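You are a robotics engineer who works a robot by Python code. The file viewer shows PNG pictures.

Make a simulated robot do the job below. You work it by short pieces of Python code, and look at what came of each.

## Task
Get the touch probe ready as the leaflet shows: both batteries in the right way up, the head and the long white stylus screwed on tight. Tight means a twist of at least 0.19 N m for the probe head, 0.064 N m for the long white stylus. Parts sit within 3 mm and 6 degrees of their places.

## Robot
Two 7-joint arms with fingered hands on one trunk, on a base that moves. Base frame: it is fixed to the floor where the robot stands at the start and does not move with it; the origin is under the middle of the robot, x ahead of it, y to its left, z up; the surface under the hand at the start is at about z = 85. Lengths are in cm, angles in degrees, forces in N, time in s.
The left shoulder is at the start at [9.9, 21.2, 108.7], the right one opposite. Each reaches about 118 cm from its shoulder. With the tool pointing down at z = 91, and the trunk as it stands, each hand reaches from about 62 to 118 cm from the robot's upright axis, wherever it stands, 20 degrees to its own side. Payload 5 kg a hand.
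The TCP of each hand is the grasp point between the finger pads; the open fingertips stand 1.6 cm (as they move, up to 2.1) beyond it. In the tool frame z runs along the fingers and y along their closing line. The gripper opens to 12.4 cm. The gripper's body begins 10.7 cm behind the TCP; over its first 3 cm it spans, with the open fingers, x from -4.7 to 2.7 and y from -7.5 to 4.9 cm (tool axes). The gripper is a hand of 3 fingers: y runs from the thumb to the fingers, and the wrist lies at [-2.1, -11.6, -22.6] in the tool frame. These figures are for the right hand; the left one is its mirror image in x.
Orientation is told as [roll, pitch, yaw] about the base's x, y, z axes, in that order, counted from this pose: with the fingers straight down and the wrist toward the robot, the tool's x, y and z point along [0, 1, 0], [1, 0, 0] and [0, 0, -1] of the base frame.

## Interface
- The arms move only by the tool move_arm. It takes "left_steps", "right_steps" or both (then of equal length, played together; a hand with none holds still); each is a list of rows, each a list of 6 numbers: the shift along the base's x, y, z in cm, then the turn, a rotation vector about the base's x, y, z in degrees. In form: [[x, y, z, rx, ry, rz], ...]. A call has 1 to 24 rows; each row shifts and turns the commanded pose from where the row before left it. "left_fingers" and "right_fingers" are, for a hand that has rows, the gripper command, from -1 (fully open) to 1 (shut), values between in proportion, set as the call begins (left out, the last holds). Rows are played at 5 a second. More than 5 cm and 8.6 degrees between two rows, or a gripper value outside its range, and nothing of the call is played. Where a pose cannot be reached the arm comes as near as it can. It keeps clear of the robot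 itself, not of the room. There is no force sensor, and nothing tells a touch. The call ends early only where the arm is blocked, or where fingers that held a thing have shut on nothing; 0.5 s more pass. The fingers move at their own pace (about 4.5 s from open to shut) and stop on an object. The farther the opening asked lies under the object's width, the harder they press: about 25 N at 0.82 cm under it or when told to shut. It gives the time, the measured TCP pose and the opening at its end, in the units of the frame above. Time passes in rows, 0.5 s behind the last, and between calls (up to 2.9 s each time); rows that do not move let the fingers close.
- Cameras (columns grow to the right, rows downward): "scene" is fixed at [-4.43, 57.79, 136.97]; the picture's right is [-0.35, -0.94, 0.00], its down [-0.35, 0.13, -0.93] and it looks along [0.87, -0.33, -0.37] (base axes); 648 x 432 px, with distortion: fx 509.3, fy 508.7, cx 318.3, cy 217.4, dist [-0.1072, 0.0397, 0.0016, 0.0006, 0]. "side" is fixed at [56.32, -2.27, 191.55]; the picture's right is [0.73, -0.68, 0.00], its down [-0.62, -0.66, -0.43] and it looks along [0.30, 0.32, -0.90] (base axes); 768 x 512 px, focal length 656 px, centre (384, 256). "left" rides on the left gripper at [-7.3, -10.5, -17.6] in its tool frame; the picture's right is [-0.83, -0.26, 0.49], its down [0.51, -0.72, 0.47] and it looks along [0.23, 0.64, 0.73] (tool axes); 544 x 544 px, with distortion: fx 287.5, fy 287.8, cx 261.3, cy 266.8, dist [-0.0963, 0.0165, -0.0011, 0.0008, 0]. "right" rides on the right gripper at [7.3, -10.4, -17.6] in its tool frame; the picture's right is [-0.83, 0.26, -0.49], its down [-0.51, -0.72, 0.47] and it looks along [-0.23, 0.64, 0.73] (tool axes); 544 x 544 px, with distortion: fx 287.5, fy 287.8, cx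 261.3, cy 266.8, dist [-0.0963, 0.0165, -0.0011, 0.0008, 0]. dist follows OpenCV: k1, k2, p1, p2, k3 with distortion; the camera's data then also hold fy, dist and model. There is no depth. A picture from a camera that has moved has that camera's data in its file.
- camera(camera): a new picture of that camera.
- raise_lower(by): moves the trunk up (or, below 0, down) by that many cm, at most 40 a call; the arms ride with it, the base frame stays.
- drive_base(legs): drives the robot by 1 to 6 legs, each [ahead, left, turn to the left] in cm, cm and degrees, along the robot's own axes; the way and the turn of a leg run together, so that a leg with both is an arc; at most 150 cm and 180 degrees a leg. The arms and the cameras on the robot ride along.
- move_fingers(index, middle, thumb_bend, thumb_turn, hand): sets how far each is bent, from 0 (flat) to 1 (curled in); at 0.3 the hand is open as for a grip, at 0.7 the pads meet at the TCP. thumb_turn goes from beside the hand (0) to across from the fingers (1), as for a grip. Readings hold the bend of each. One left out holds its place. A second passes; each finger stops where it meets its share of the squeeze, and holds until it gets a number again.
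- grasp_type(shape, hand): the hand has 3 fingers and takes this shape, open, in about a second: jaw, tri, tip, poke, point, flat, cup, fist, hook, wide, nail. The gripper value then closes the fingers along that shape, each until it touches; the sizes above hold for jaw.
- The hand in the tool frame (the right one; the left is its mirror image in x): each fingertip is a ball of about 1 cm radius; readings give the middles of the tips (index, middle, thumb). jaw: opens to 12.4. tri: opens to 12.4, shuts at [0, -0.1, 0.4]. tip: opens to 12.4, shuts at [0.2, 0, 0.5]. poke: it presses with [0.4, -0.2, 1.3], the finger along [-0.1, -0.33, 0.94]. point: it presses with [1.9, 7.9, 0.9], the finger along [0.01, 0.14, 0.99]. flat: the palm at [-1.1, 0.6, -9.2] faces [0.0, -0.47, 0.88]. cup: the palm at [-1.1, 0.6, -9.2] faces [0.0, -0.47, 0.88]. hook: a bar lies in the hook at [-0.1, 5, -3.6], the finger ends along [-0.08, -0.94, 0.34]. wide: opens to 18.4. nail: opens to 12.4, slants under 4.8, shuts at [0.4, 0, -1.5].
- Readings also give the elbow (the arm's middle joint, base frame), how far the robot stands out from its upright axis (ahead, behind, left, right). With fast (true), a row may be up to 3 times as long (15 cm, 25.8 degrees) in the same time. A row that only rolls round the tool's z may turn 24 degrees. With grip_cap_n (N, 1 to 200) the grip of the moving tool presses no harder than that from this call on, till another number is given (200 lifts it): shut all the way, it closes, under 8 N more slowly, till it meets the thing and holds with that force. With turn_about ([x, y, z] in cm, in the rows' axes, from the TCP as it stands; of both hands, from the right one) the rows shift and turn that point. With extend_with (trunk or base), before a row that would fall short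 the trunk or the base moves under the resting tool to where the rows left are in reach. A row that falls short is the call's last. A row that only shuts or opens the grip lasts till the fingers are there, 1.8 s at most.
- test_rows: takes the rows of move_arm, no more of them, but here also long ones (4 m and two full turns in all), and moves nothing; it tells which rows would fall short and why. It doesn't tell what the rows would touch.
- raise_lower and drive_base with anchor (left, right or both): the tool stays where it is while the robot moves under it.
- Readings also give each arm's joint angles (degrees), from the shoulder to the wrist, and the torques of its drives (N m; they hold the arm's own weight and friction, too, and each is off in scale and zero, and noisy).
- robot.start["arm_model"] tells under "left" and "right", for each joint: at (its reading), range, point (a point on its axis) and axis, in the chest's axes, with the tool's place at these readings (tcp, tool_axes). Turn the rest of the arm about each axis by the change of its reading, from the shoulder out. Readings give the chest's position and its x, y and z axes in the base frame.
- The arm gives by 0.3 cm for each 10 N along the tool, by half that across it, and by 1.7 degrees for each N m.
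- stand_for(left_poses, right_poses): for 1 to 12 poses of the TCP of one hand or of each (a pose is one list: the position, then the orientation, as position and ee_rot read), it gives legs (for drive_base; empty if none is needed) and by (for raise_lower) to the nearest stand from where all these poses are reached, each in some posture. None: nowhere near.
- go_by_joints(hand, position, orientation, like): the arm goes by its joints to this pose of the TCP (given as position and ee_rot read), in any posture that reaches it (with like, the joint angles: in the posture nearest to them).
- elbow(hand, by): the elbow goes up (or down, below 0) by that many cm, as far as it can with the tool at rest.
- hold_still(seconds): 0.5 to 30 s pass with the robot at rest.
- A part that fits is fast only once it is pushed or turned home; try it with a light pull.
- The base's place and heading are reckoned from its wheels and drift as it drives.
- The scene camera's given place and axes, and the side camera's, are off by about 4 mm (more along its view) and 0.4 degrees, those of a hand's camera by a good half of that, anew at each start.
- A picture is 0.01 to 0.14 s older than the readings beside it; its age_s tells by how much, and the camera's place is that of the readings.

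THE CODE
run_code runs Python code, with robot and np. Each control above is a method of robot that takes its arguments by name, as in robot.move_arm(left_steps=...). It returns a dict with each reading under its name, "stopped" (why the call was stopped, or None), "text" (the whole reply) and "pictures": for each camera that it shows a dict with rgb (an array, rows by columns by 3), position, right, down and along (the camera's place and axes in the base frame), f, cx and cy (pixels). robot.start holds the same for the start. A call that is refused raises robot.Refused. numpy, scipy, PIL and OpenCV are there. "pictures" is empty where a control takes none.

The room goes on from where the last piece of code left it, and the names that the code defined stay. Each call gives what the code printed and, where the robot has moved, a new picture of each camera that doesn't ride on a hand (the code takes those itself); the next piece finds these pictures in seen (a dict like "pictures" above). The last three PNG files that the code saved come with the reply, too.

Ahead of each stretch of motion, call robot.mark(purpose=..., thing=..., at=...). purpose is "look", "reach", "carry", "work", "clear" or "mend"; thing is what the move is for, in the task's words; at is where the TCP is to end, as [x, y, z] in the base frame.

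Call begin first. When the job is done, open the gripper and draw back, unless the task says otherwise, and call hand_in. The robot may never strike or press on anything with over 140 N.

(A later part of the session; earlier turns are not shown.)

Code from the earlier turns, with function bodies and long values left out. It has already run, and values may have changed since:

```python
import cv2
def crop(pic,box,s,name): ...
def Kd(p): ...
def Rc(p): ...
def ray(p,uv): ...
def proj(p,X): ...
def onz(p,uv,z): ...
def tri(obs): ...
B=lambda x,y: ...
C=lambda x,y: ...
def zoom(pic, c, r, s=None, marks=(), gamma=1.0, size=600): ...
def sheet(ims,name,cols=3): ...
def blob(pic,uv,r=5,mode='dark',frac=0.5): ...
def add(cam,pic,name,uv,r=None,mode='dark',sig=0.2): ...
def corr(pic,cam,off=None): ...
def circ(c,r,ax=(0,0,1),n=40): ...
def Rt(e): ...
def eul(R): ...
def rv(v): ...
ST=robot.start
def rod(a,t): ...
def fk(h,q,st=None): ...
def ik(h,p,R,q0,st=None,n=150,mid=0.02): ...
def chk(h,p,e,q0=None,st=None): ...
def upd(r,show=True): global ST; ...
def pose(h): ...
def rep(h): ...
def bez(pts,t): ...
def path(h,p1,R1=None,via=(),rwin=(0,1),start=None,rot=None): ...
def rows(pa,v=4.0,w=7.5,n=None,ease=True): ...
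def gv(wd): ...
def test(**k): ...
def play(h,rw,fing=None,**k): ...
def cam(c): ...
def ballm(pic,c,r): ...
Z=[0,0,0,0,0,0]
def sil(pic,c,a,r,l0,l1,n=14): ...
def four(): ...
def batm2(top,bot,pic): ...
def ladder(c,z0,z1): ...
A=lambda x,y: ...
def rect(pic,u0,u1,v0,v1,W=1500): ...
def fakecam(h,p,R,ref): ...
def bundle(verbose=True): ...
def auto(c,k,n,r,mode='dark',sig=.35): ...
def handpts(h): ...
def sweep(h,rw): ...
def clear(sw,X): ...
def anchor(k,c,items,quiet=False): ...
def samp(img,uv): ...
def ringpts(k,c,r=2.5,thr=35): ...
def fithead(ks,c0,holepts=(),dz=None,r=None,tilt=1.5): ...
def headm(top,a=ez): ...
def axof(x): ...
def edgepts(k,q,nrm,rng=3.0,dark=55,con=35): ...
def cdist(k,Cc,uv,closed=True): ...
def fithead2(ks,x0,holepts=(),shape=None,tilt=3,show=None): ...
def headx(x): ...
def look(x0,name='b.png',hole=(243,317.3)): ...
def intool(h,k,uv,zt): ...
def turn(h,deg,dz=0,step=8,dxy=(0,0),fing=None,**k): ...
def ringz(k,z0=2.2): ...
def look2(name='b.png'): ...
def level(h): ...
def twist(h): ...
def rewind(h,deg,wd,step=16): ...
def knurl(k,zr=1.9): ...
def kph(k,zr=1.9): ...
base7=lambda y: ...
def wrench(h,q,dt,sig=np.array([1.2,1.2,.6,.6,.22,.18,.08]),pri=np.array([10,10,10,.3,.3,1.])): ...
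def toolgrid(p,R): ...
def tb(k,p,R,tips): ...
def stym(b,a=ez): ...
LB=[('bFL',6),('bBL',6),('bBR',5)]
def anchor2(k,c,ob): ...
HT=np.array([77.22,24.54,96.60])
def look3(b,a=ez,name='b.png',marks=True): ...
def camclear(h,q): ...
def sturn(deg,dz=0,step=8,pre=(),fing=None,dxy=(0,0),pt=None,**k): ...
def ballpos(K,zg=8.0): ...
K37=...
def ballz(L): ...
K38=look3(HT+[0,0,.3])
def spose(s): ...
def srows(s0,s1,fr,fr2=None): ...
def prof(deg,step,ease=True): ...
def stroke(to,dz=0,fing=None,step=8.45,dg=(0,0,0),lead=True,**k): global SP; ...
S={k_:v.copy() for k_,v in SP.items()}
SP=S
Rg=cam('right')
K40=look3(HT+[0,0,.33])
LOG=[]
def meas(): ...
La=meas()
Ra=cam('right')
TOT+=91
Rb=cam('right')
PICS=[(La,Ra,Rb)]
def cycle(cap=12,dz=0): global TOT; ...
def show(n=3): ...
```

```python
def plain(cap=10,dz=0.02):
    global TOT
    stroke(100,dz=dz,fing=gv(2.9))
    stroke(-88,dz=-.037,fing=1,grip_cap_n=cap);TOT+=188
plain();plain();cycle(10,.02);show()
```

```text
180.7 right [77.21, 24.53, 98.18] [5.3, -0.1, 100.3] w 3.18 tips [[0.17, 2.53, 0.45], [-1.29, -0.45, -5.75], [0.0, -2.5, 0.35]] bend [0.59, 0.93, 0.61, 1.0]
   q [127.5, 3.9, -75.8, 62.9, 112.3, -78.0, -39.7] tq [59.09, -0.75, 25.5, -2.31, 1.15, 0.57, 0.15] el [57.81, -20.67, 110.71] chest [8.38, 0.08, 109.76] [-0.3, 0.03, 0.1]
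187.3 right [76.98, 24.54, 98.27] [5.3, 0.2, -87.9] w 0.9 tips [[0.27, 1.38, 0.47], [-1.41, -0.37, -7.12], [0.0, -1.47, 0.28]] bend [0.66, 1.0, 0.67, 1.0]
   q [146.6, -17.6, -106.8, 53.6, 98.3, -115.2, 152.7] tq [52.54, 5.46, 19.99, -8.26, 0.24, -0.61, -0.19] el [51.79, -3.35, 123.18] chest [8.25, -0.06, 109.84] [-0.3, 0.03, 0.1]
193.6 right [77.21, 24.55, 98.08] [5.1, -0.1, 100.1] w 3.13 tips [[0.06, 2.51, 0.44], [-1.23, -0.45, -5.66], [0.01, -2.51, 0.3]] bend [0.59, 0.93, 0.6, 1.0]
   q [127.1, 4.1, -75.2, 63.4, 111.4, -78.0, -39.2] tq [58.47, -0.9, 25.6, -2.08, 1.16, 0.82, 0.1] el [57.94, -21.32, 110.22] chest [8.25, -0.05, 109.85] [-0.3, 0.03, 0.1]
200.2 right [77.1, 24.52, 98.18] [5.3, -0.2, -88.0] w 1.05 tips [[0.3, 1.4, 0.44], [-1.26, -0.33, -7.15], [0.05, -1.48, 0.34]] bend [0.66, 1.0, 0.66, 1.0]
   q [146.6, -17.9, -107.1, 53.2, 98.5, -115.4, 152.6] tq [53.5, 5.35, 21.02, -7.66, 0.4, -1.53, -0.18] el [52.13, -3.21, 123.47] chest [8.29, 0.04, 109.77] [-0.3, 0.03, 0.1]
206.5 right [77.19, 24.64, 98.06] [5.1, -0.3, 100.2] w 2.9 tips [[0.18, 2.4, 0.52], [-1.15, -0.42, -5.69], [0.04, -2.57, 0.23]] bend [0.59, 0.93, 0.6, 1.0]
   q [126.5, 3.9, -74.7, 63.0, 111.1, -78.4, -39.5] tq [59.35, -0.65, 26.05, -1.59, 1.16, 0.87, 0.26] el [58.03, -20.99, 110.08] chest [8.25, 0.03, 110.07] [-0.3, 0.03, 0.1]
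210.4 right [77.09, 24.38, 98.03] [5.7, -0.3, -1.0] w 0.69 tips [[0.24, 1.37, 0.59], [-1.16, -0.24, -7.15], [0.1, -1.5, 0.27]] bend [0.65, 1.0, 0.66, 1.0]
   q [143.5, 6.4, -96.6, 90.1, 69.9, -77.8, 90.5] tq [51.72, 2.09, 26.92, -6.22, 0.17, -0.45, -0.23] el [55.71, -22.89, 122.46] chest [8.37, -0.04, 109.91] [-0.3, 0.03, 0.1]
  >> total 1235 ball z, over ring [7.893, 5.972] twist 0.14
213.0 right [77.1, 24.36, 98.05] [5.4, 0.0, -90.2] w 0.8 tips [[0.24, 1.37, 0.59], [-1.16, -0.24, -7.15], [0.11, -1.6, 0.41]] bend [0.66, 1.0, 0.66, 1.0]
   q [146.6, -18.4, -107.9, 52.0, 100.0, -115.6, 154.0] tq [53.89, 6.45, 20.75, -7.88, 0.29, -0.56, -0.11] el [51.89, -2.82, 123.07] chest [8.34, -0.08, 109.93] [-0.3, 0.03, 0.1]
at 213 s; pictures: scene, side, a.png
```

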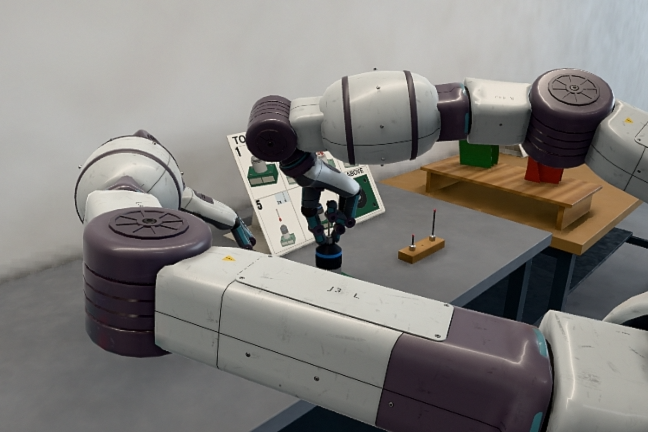

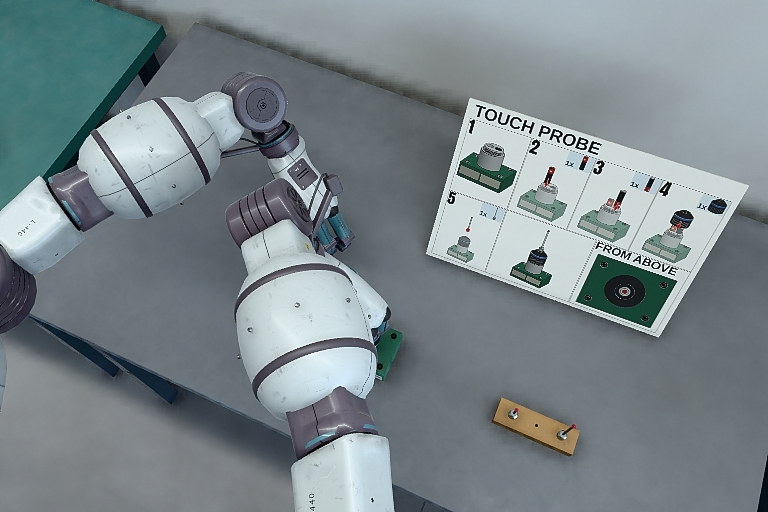

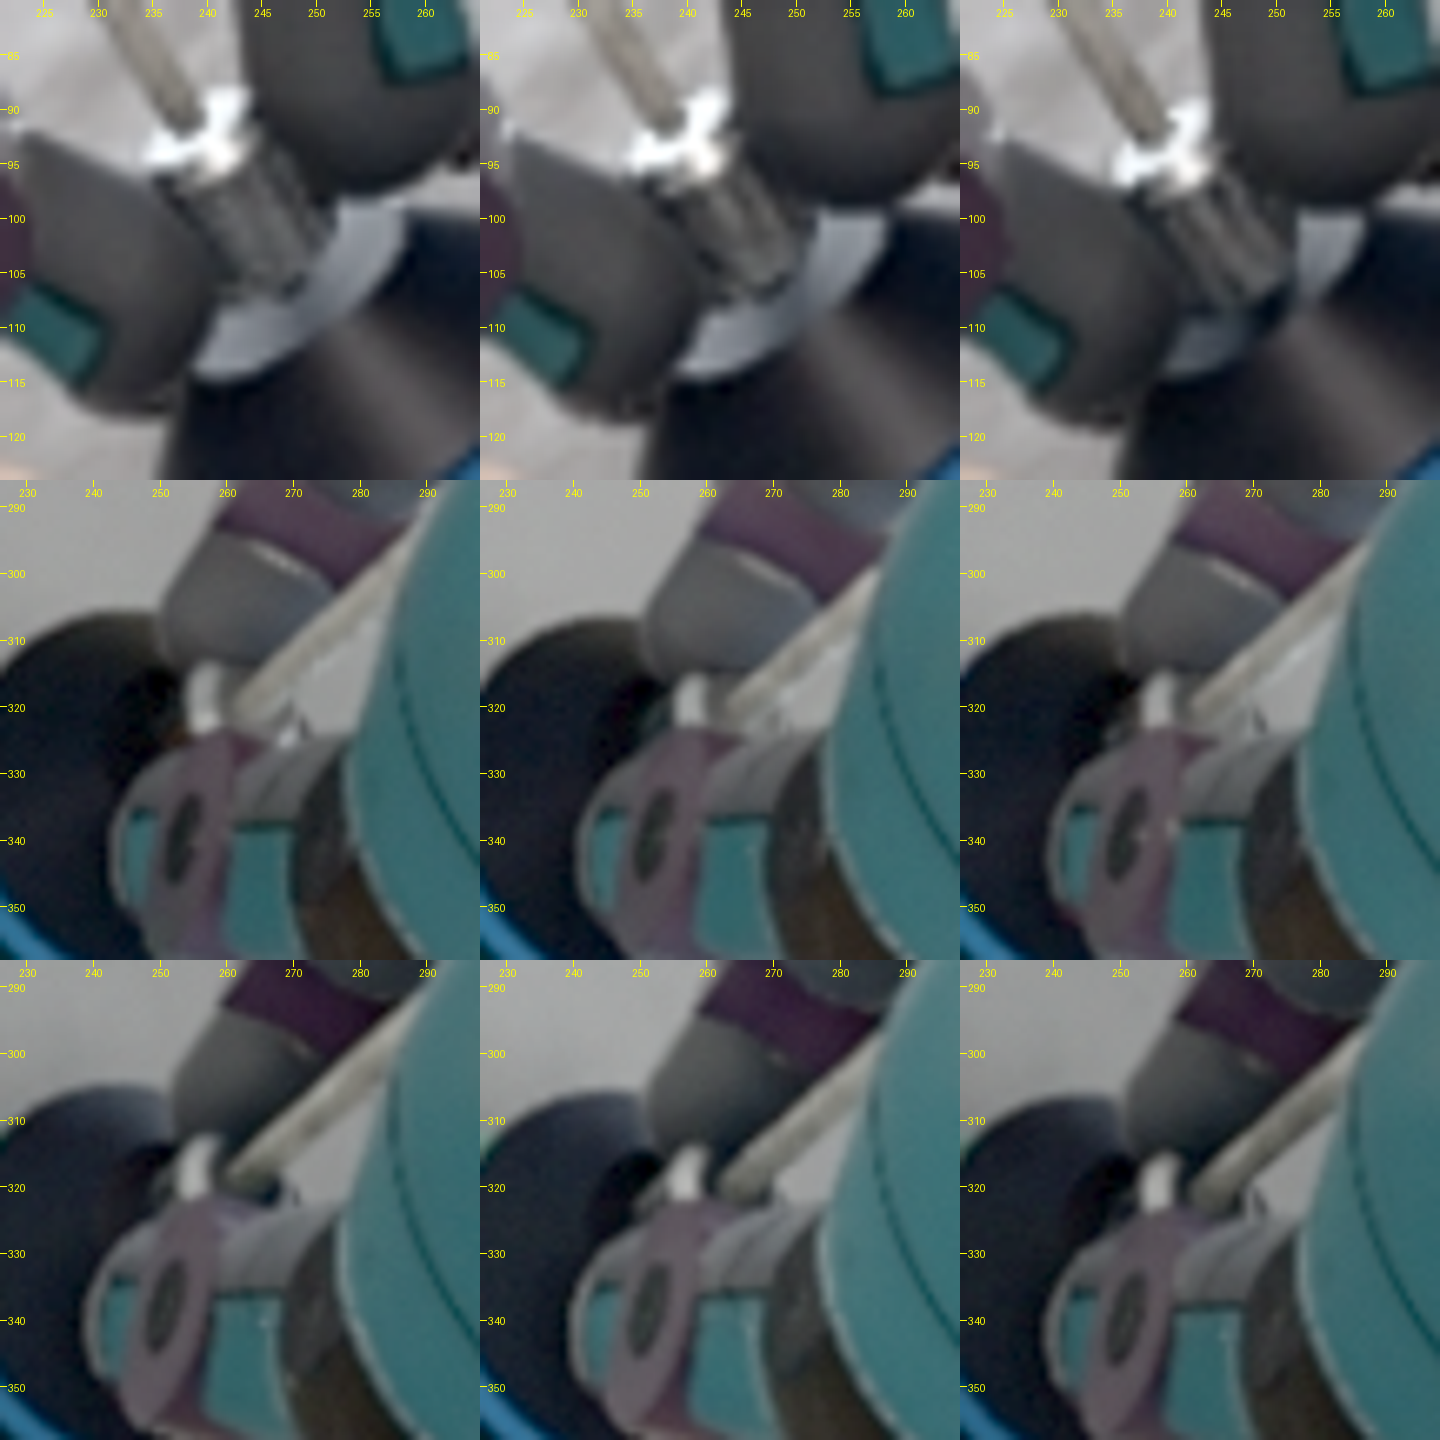

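```python
def feat(k):
    im=cv2.resize(k['rgb'][270:375,220:310].astype(np.float32),None,fx=4,fy=4,interpolation=cv2.INTER_CUBIC)
    g=np.log(np.clip(im,0,None)+12);return g-cv2.GaussianBlur(g,(0,0),14)
REF=feat(PICS[-1][1])
def tm(F,box):
    x0,y0,x1,y1=[(v-o)*4 for v,o in zip(box,(220,270,220,270))];T=REF[y0:y1,x0:x1];m=40
    r=cv2.matchTemplate(F[y0-m:y1+m,x0-m:x1+m],T,cv2.TM_CCOEFF_NORMED);j,i=np.unravel_index(r.argmax(),r.shape);return np.array([i-m,j-m])/4,r.max()
def jac(pt):
    p,R=pose('right');k=cam('right');return np.array([(proj(k,p+R@(np.array(pt)+d))-proj(k,p+R@np.array(pt)))[0]/.1 for d in([.1,0,0],[0,.1,0])]).T
JT=jac([1.2,-2.5,-1.6]);JI=jac([.8,1.6,-1])
def gauge(k):
    F=feat(k);a,ca=tm(F,(243,328,266,350));b,cb_=tm(F,(257,288,277,303))
    t=np.linalg.solve(JT,a);i=np.linalg.solve(JI,b);return dict(tw=round(float(i[0]-t[0]),2),thumb=t.round(2).tolist(),index=i.round(2).tolist(),q=(round(float(ca),2),round(float(cb_),2)))
for P_ in PICS: print(gauge(P_[1]),gauge(P_[2]))
for i in range(2):
    cycle(10,.02);g=gauge(PICS[-1][2]);print('  ##',TOT,gauge(PICS[-1][1]),g)
    if abs(g['tw'])>.22: break
show()
```

```text
{'tw': 0.18, 'thumb': [-0.17, 0.05], 'index': [0.0, 0.24], 'q': (0.94, 0.96)} {'tw': -0.1, 'thumb': [0.04, 0.07], 'index': [-0.05, 0.27], 'q': (0.87, 0.72)}
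{'tw': -0.0, 'thumb': [-0.07, 0.02], 'index': [-0.07, 0.14], 'q': (0.93, 0.96)} {'tw': -0.04, 'thumb': [-0.02, 0.06], 'index': [-0.05, 0.13], 'q': (0.86, 0.68)}
{'tw': 0.0, 'thumb': [-0.0, -0.0], 'index': [-0.0, -0.0], 'q': (1.0, 1.0)} {'tw': -0.06, 'thumb': [0.01, -0.04], 'index': [-0.05, 0.06], 'q': (0.85, 0.75)}
219.3 right [77.28, 24.67, 98.17] [5.3, -0.2, 100.1] w 3.13 tips [[0.08, 2.44, 0.47], [-1.28, -0.36, -5.63], [0.0, -2.49, 0.34]] bend [0.59, 0.93, 0.6, 1.0]
   q [127.5, 3.9, -76.0, 62.9, 112.5, -77.8, -39.7] tq [58.8, -1.03, 25.5, -2.69, 1.1, 0.51, 0.09] el [57.61, -21.18, 110.88] chest [8.35, -0.02, 109.9] [-0.3, 0.03, 0.1]
223.6 right [77.02, 24.4, 98.13] [5.6, 0.0, -1.2] w 1.11 tips [[0.23, 1.55, 0.52], [-1.31, -0.33, -7.04], [0.09, -1.43, 0.41]] bend [0.66, 1.0, 0.66, 1.0]
   q [144.4, 6.1, -97.6, 89.8, 71.2, -77.0, 90.8] tq [51.44, 2.39, 26.91, -6.56, 0.1, -0.42, -0.15] el [55.54, -22.67, 123.51] chest [8.34, -0.04, 109.93] [-0.3, 0.03, 0.1]
  >> total 1425 ball z, over ring [7.855, 5.928] twist 0.14
226.2 right [76.97, 24.49, 98.16] [5.4, 0.0, -90.0] w 1.3 tips [[0.33, 1.39, 0.49], [-1.34, -0.12, -7.11], [0.2, -1.46, 0.29]] bend [0.67, 1.0, 0.66, 1.0]
   q [146.8, -18.3, -107.8, 52.1, 100.0, -115.6, 153.8] tq [52.45, 4.74, 21.0, -8.07, 0.71, -2.01, -0.26] el [51.76, -2.83, 123.47] chest [8.36, 0.14, 109.73] [-0.3, 0.03, 0.1]
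  ## 1514 {'tw': -0.05, 'thumb': [-0.02, 0.01], 'index': [-0.07, 0.3], 'q': (0.92, 0.96)} {'tw': -0.11, 'thumb': [0.04, -0.0], 'index': [-0.07, 0.28], 'q': (0.86, 0.69)}
232.3 right [77.27, 24.51, 98.14] [5.1, -0.3, 100.1] w 2.72 tips [[0.06, 2.4, 0.45], [-1.21, -0.46, -5.74], [-0.02, -2.5, 0.4]] bend [0.59, 0.93, 0.61, 1.0]
   q [127.2, 4.0, -75.5, 63.1, 111.9, -77.8, -39.5] tq [58.61, -0.29, 25.73, -2.44, 1.17, 0.59, 0.13] el [57.56, -21.06, 110.53] chest [8.32, 0.1, 109.73] [-0.3, 0.03, 0.1]
236.1 right [77.06, 24.36, 98.08] [5.6, 0.0, -1.3] w 0.74 tips [[0.31, 1.44, 0.55], [-1.21, -0.3, -7.14], [0.03, -1.45, 0.26]] bend [0.66, 1.0, 0.68, 1.0]
   q [144.8, 6.3, -97.9, 89.9, 71.5, -76.7, 90.8] tq [52.19, 1.93, 28.1, -6.11, 0.19, 0.31, -0.07] el [55.45, -22.88, 123.69] chest [8.35, 0.11, 109.83] [-0.3, 0.03, 0.1]
  >> total 1615 ball z, over ring [7.8, 5.899] twist 0.28
238.7 right [77.06, 24.48, 98.05] [5.3, 0.2, -90.3] w 0.73 tips [[0.31, 1.44, 0.55], [-1.17, -0.13, -7.07], [0.06, -1.42, 0.39]] bend [0.65, 1.0, 0.68, 1.0]
   q [146.9, -18.4, -108.0, 52.2, 100.4, -115.5, 154.3] tq [53.36, 6.08, 20.39, -8.54, 0.25, -0.96, -0.11] el [51.79, -2.7, 123.25] chest [8.28, -0.12, 109.79] [-0.3, 0.03, 0.1]
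  ## 1704 {'tw': 0.07, 'thumb': [-0.11, 0.07], 'index': [-0.04, 0.17], 'q': (0.89, 0.98)} {'tw': -0.07, 'thumb': [0.05, 0.09], 'index': [-0.02, 0.16], 'q': (0.81, 0.67)}
at 239 s; pictures: scene, side, a.png
```

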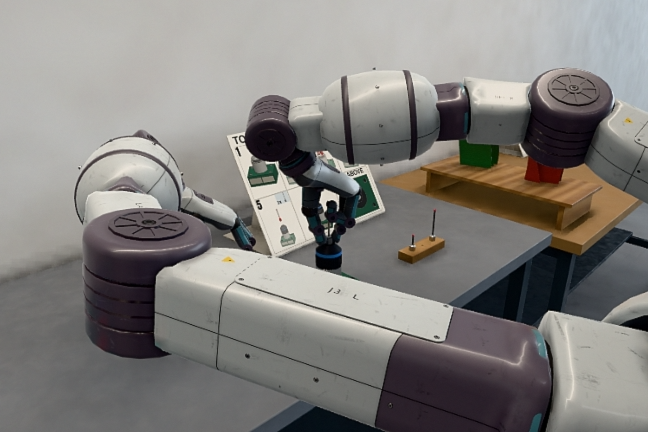

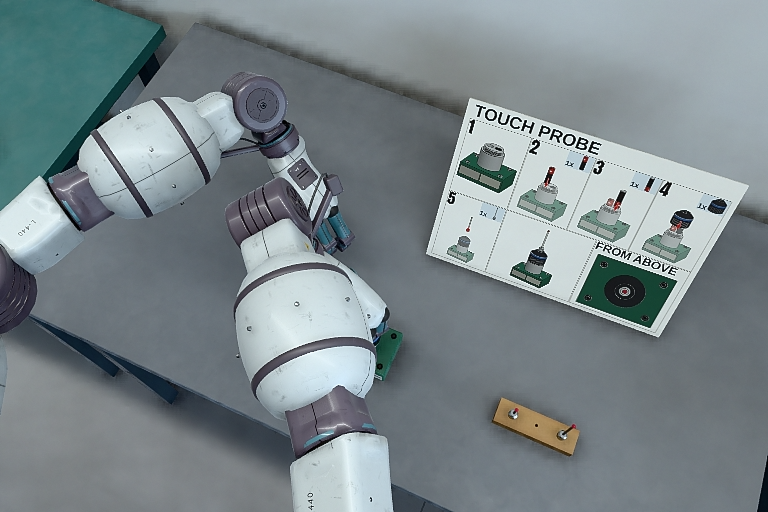

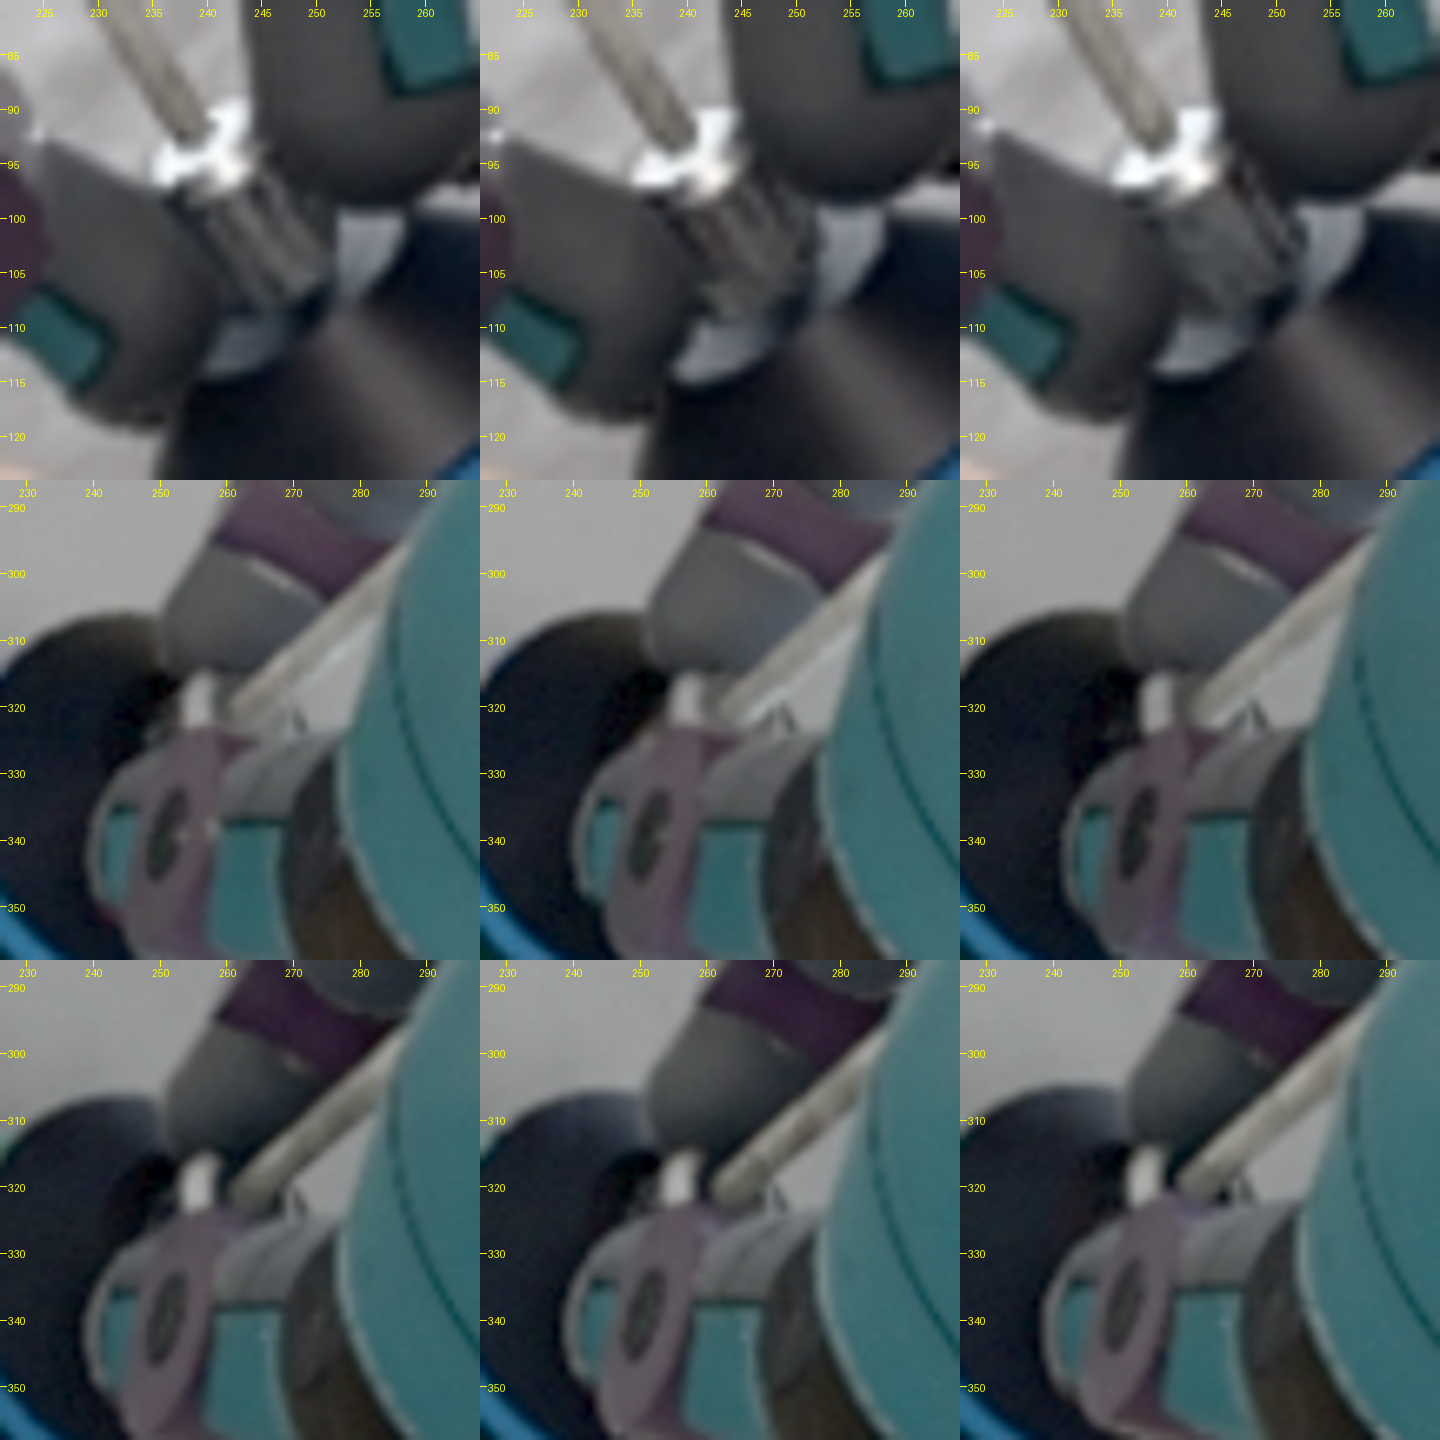

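```python
def cycle2(cap=12,dz=0):
    global TOT
    stroke(100,dz=dz,fing=gv(2.9))
    stroke(-1,dz=-.02,fing=1,grip_cap_n=cap);TOT+=101;La=meas();Ra=cam('right');g=gauge(Ra);print('  ## mid',g)
    if g['tw']>.24 or LOG[-2][1][1]-LOG[-1][1][1]<.012: PICS.append((La,Ra,Ra));return True
    stroke(-88,dz=-.02);TOT+=87;Rb=cam('right');PICS.append((La,Ra,Rb));g=gauge(Rb);print('  ## end',TOT,g)
    return abs(g['tw']+.07)>.13
for i in range(2):
    if cycle2(12,0.01): break
show()
```

```text
245.2 right [77.17, 24.52, 98.35] [5.3, -0.1, 100.0] w 2.95 tips [[0.2, 2.43, 0.54], [-1.34, -0.35, -5.78], [-0.02, -2.54, 0.42]] bend [0.6, 0.93, 0.61, 1.0]
   q [127.6, 3.9, -76.2, 62.8, 112.7, -77.8, -39.7] tq [58.69, 0.06, 25.43, -2.58, 1.2, 0.65, 0.05] el [57.88, -21.05, 110.76] chest [8.11, -0.07, 109.86] [-0.3, 0.02, 0.1]
249.3 right [77.1, 24.32, 98.18] [5.6, -0.3, -1.1] w 0.87 tips [[0.3, 1.42, 0.53], [-1.31, -0.31, -7.05], [-0.05, -1.51, 0.3]] bend [0.66, 1.0, 0.67, 1.0]
   q [144.8, 6.2, -97.9, 90.0, 71.2, -76.7, 90.7] tq [52.41, 1.91, 27.74, -7.09, -0.15, 0.13, 0.02] el [55.44, -22.73, 123.33] chest [8.24, 0.01, 109.81] [-0.3, 0.03, 0.1]
  >> total 1805 ball z, over ring [7.805, 5.885] twist 0.35
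  ## mid {'tw': 0.07, 'thumb': [-0.1, 0.05], 'index': [-0.03, 0.21], 'q': (0.93, 0.97)}
251.9 right [76.96, 24.47, 98.21] [5.3, 0.2, -87.9] w 0.91 tips [[0.3, 1.42, 0.53], [-1.31, -0.31, -7.05], [-0.05, -1.51, 0.3]] bend [0.66, 1.0, 0.67, 1.0]
   q [146.5, -17.5, -106.6, 53.9, 98.3, -115.3, 153.0] tq [53.41, 5.74, 20.58, -8.61, 0.01, -0.92, 0.02] el [52.04, -3.6, 123.03] chest [8.33, 0.02, 109.95] [-0.3, 0.03, 0.1]
  ## end 1892 {'tw': 0.17, 'thumb': [-0.14, 0.05], 'index': [0.03, 0.17], 'q': (0.85, 0.61)}
at 252 s; pictures: scene, side, a.png
```

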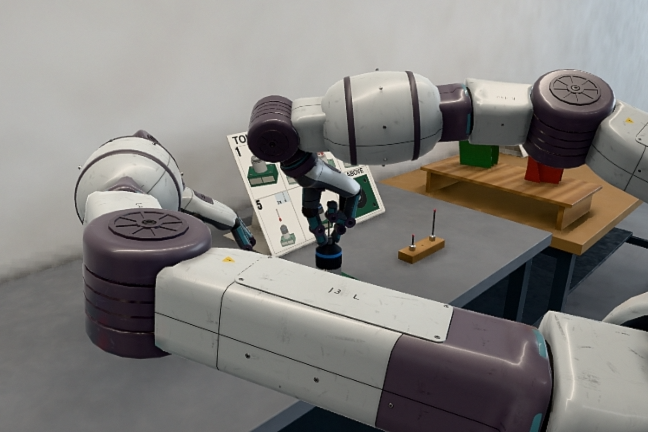

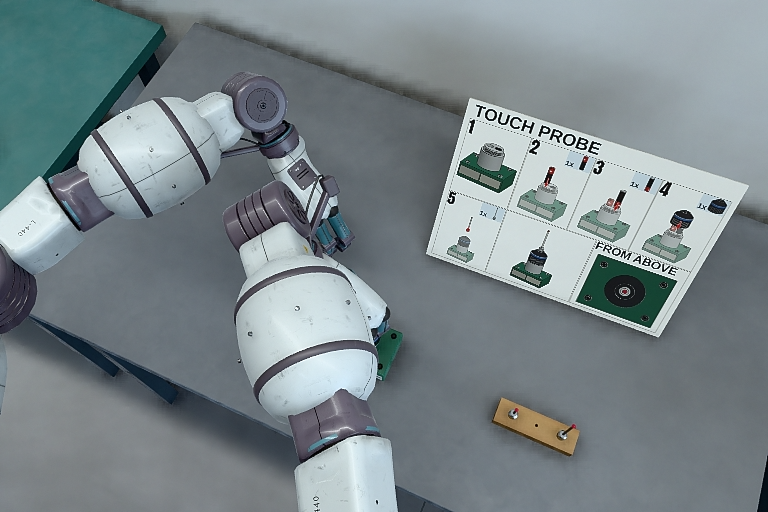

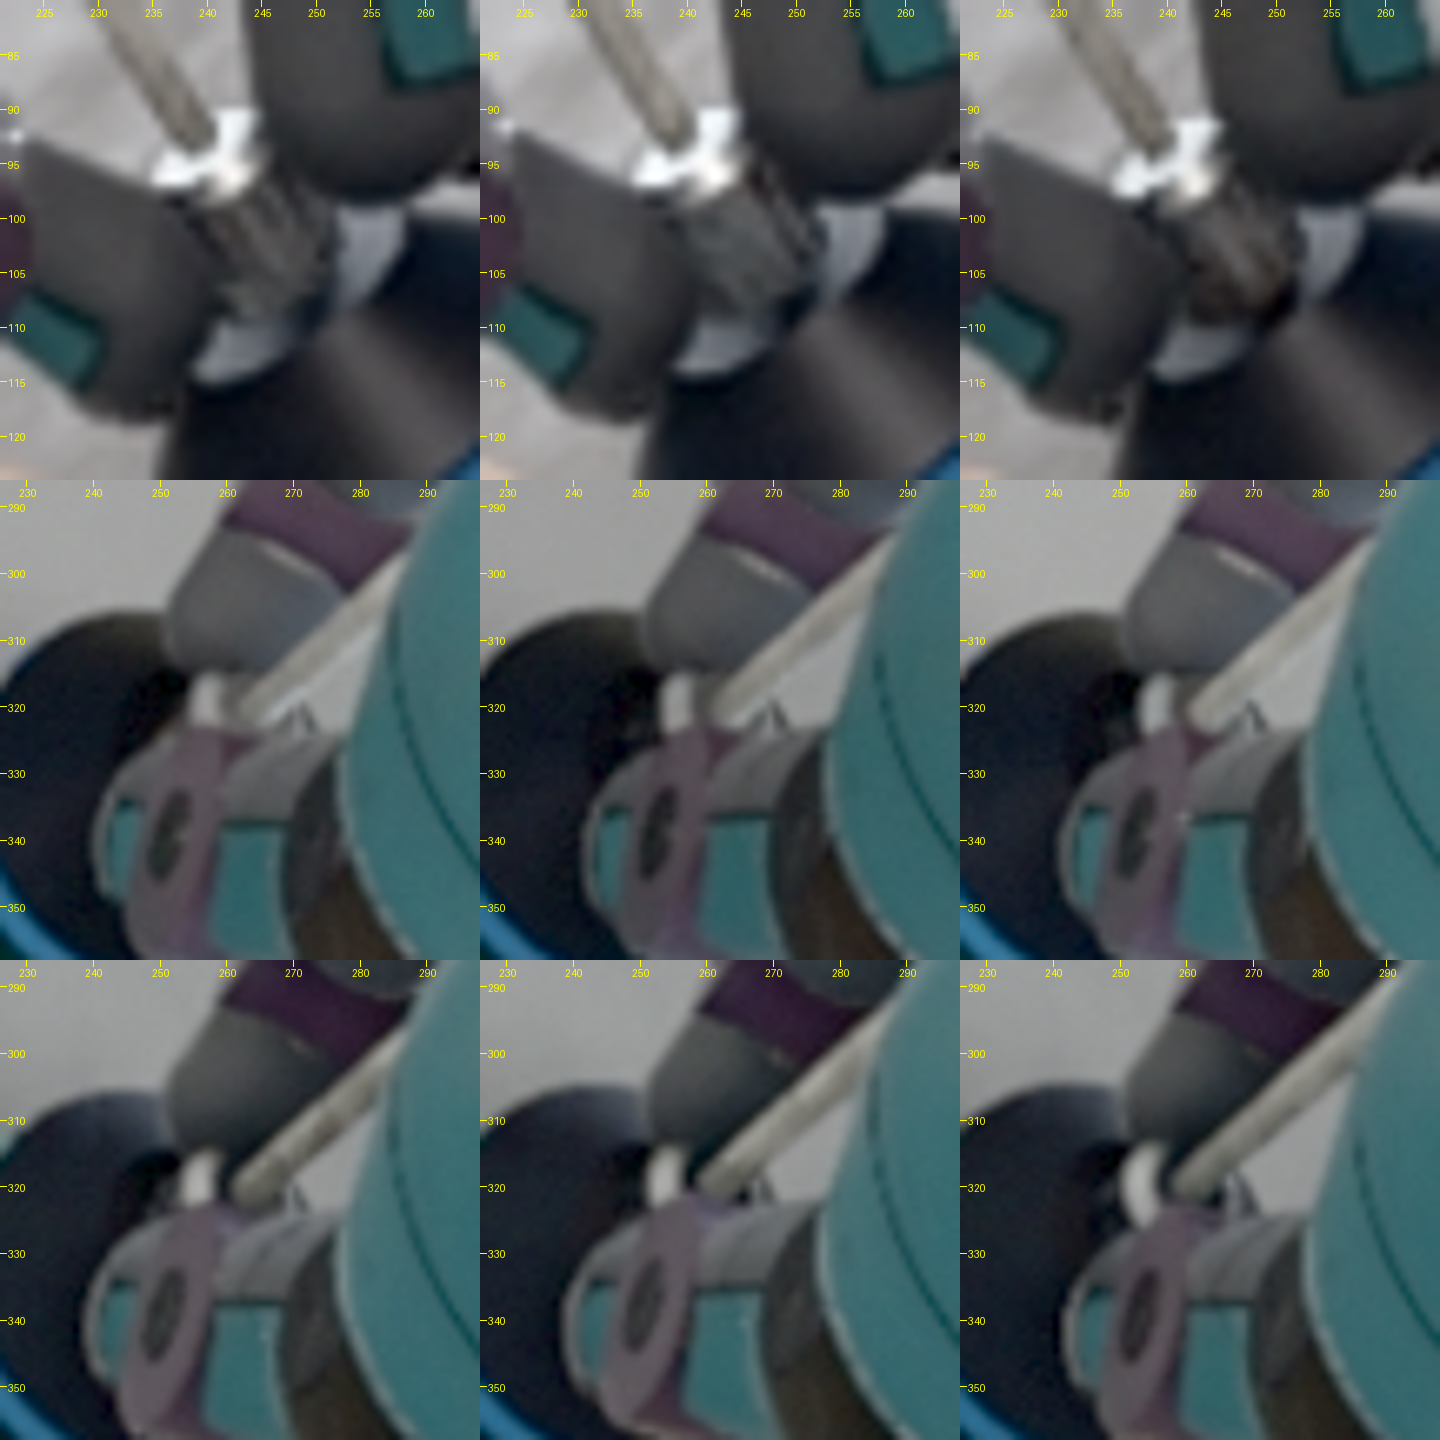

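```python
S={k_:v.copy() for k_,v in SP.items()};S['e'][1]=-6;S['e'][2]=70
n=int(np.ceil(158/8.3));play('right',[Z]+srows(SP,S,np.arange(1,n+1)/n),gv(2.9));SP=S
Lo,so_,do_,Ro=four()
play('right',[Z],1,grip_cap_n=22)
FS=[(cam('left'),cam('right'),cam('scene'))];print(gauge(FS[-1][1]))
for to in(45,20):
    stroke(to,step=6.3);FS.append((meas(),cam('right'),cam('scene')));print(gauge(FS[-1][1]))
def showF(n=4):
    F=FS[-n:];sheet([zoom(f[0],(243,102),22,gamma=.6,size=480) for f in F]+[zoom(f[1],(262,322),36,gamma=.6,size=480) for f in F]+[zoom(f[2],(329,237),15,gamma=.6,size=480) for f in F],'a.png',len(F))
showF()
```

```text
257.6 right [76.95, 24.39, 98.11] [5.4, -6.0, 70.0] w 3.11 tips [[0.12, 2.35, 0.52], [-1.28, -0.39, -5.69], [-0.17, -2.45, 0.32]] bend [0.6, 0.93, 0.61, 1.0]
   q [129.4, 14.1, -82.2, 82.3, 98.5, -56.1, -1.3] tq [56.85, -0.77, 29.92, -4.22, 0.54, 1.28, 0.11] el [56.94, -29.44, 111.89] chest [8.2, 0.04, 110.02] [-0.3, 0.03, 0.1]
259.7 right [76.99, 24.39, 98.1] [5.5, -6.0, 69.8] w 1.03 tips [[0.31, 1.34, 0.43], [-1.24, -0.47, -6.54], [-0.02, -1.4, 0.3]] bend [0.67, 0.97, 0.68, 1.0]
   q [129.4, 14.0, -82.2, 82.2, 98.4, -56.2, -1.1] tq [58.17, -0.94, 31.44, -4.34, 0.49, 2.26, 0.18] el [57.24, -29.51, 112.01] chest [8.23, 0.02, 110.01] [-0.3, 0.03, 0.1]
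{'tw': 0.03, 'thumb': [-0.07, 0.13], 'index': [-0.04, 0.31], 'q': (0.74, 0.88)}
261.0 right [76.94, 24.43, 98.15] [5.2, -6.0, 44.8] w 0.95 tips [[0.49, 1.3, 0.52], [-1.34, -0.3, -7.22], [-0.28, -1.32, 0.36]] bend [0.68, 1.0, 0.68, 1.0]
   q [135.6, 15.4, -90.0, 91.7, 77.9, -53.9, 39.8] tq [55.67, 1.6, 30.65, -6.82, -0.63, 1.5, 0.04] el [56.33, -30.36, 116.72] chest [8.19, 0.04, 110.05] [-0.3, 0.03, 0.1]
  >> total 1892 ball z, over ring [7.73, 5.825] twist 0.77
{'tw': 0.41, 'thumb': [-0.28, 0.24], 'index': [0.12, 0.26], 'q': (0.76, 0.83)}
262.4 right [76.86, 25.0, 98.28] [5.7, -6.1, 20.1] w 0.85 tips [[0.3, 1.13, 0.4], [-1.34, -0.3, -7.22], [0.84, -0.29, -0.01]] bend [0.7, 1.0, 0.72, 1.0]
   q [140.5, 11.7, -94.0, 95.1, 65.1, -65.7, 73.7] tq [52.14, 9.4, 25.04, -7.96, -0.78, -2.98, -0.78] el [56.07, -27.31, 119.71] chest [8.4, 0.08, 109.76] [-0.29, 0.04, 0.1]
  >> total 1892 ball z, over ring [7.758, 5.848] twist -0.54
{'tw': -0.02, 'thumb': [-0.05, -0.55], 'index': [-0.07, 0.14], 'q': (0.22, 0.95)}
at 262 s; pictures: scene, side, a.png
```

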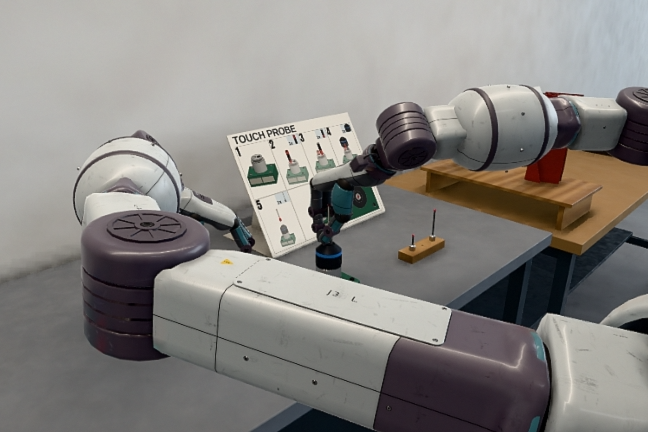

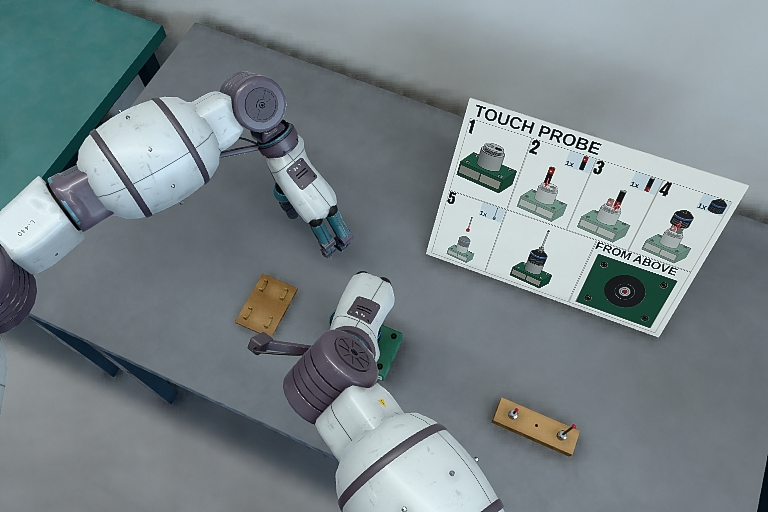

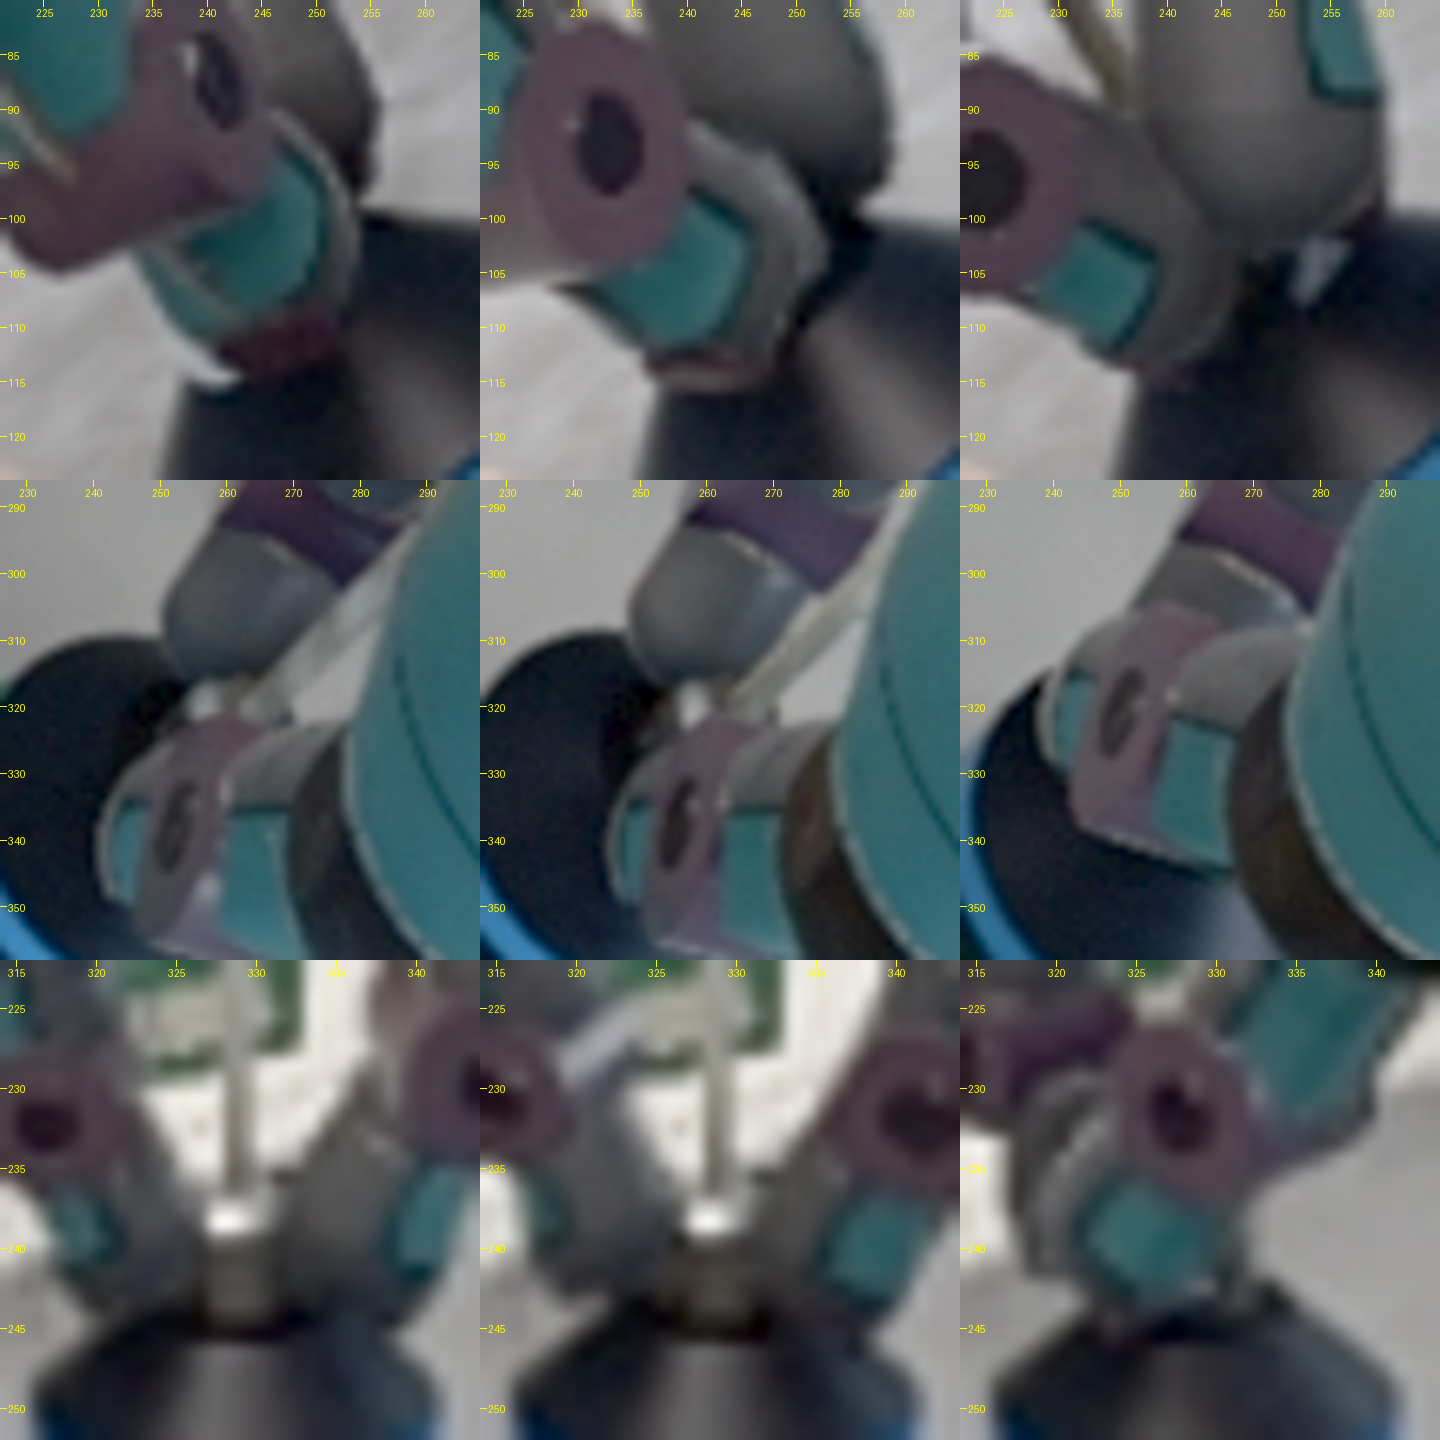

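```python
tq_l=np.array(ST['right_joint torques']);p_l=pose('right')[0]
robot.mark(purpose='mend',thing='long white stylus',at=[76.9,24.5,98.2])
play('right',[Z],gv(2.9))
print(wrench('right',ST['right_joint angles'],tq_l-np.array(ST['right_joint torques']),pri=np.array([40,40,40,.2,.2,.3])),p_l-pose('right')[0])
K41=look3(HT+[0,0,.03]);meas();ballpos(K41,7.75)
```

```text
263.7 right [76.98, 24.29, 98.08] [5.4, -5.9, 19.8] w 2.95 tips [[0.12, 2.53, 0.57], [-1.28, -0.38, -5.72], [-0.01, -2.61, 0.37]] bend [0.59, 0.93, 0.6, 1.0]
   q [140.5, 12.0, -94.0, 95.1, 65.2, -65.9, 73.4] tq [52.06, 1.67, 29.44, -6.42, -0.46, 0.59, 0.03] el [56.12, -27.84, 120.15] chest [8.27, 0.0, 109.72] [-0.3, 0.03, 0.1]
(array([ -0.72, -14.75,  -0.79,  -0.1 ,  -0.09,   0.06]), array([1.07, 1.17, 1.03, 0.18, 0.18, 0.14])) [-0.12  0.71  0.2 ]
  >> total 1892 ball z, over ring [7.715, 5.814] twist 0.13
   [201.2   31.95] [ 1.37 -0.35] 28 67
   [329.01 205.09] [0.11 0.09] 11 24
ball [-0.1   0.02  7.74] [0.03, 0.03]
at 264 s; pictures: scene, side, b.png
```

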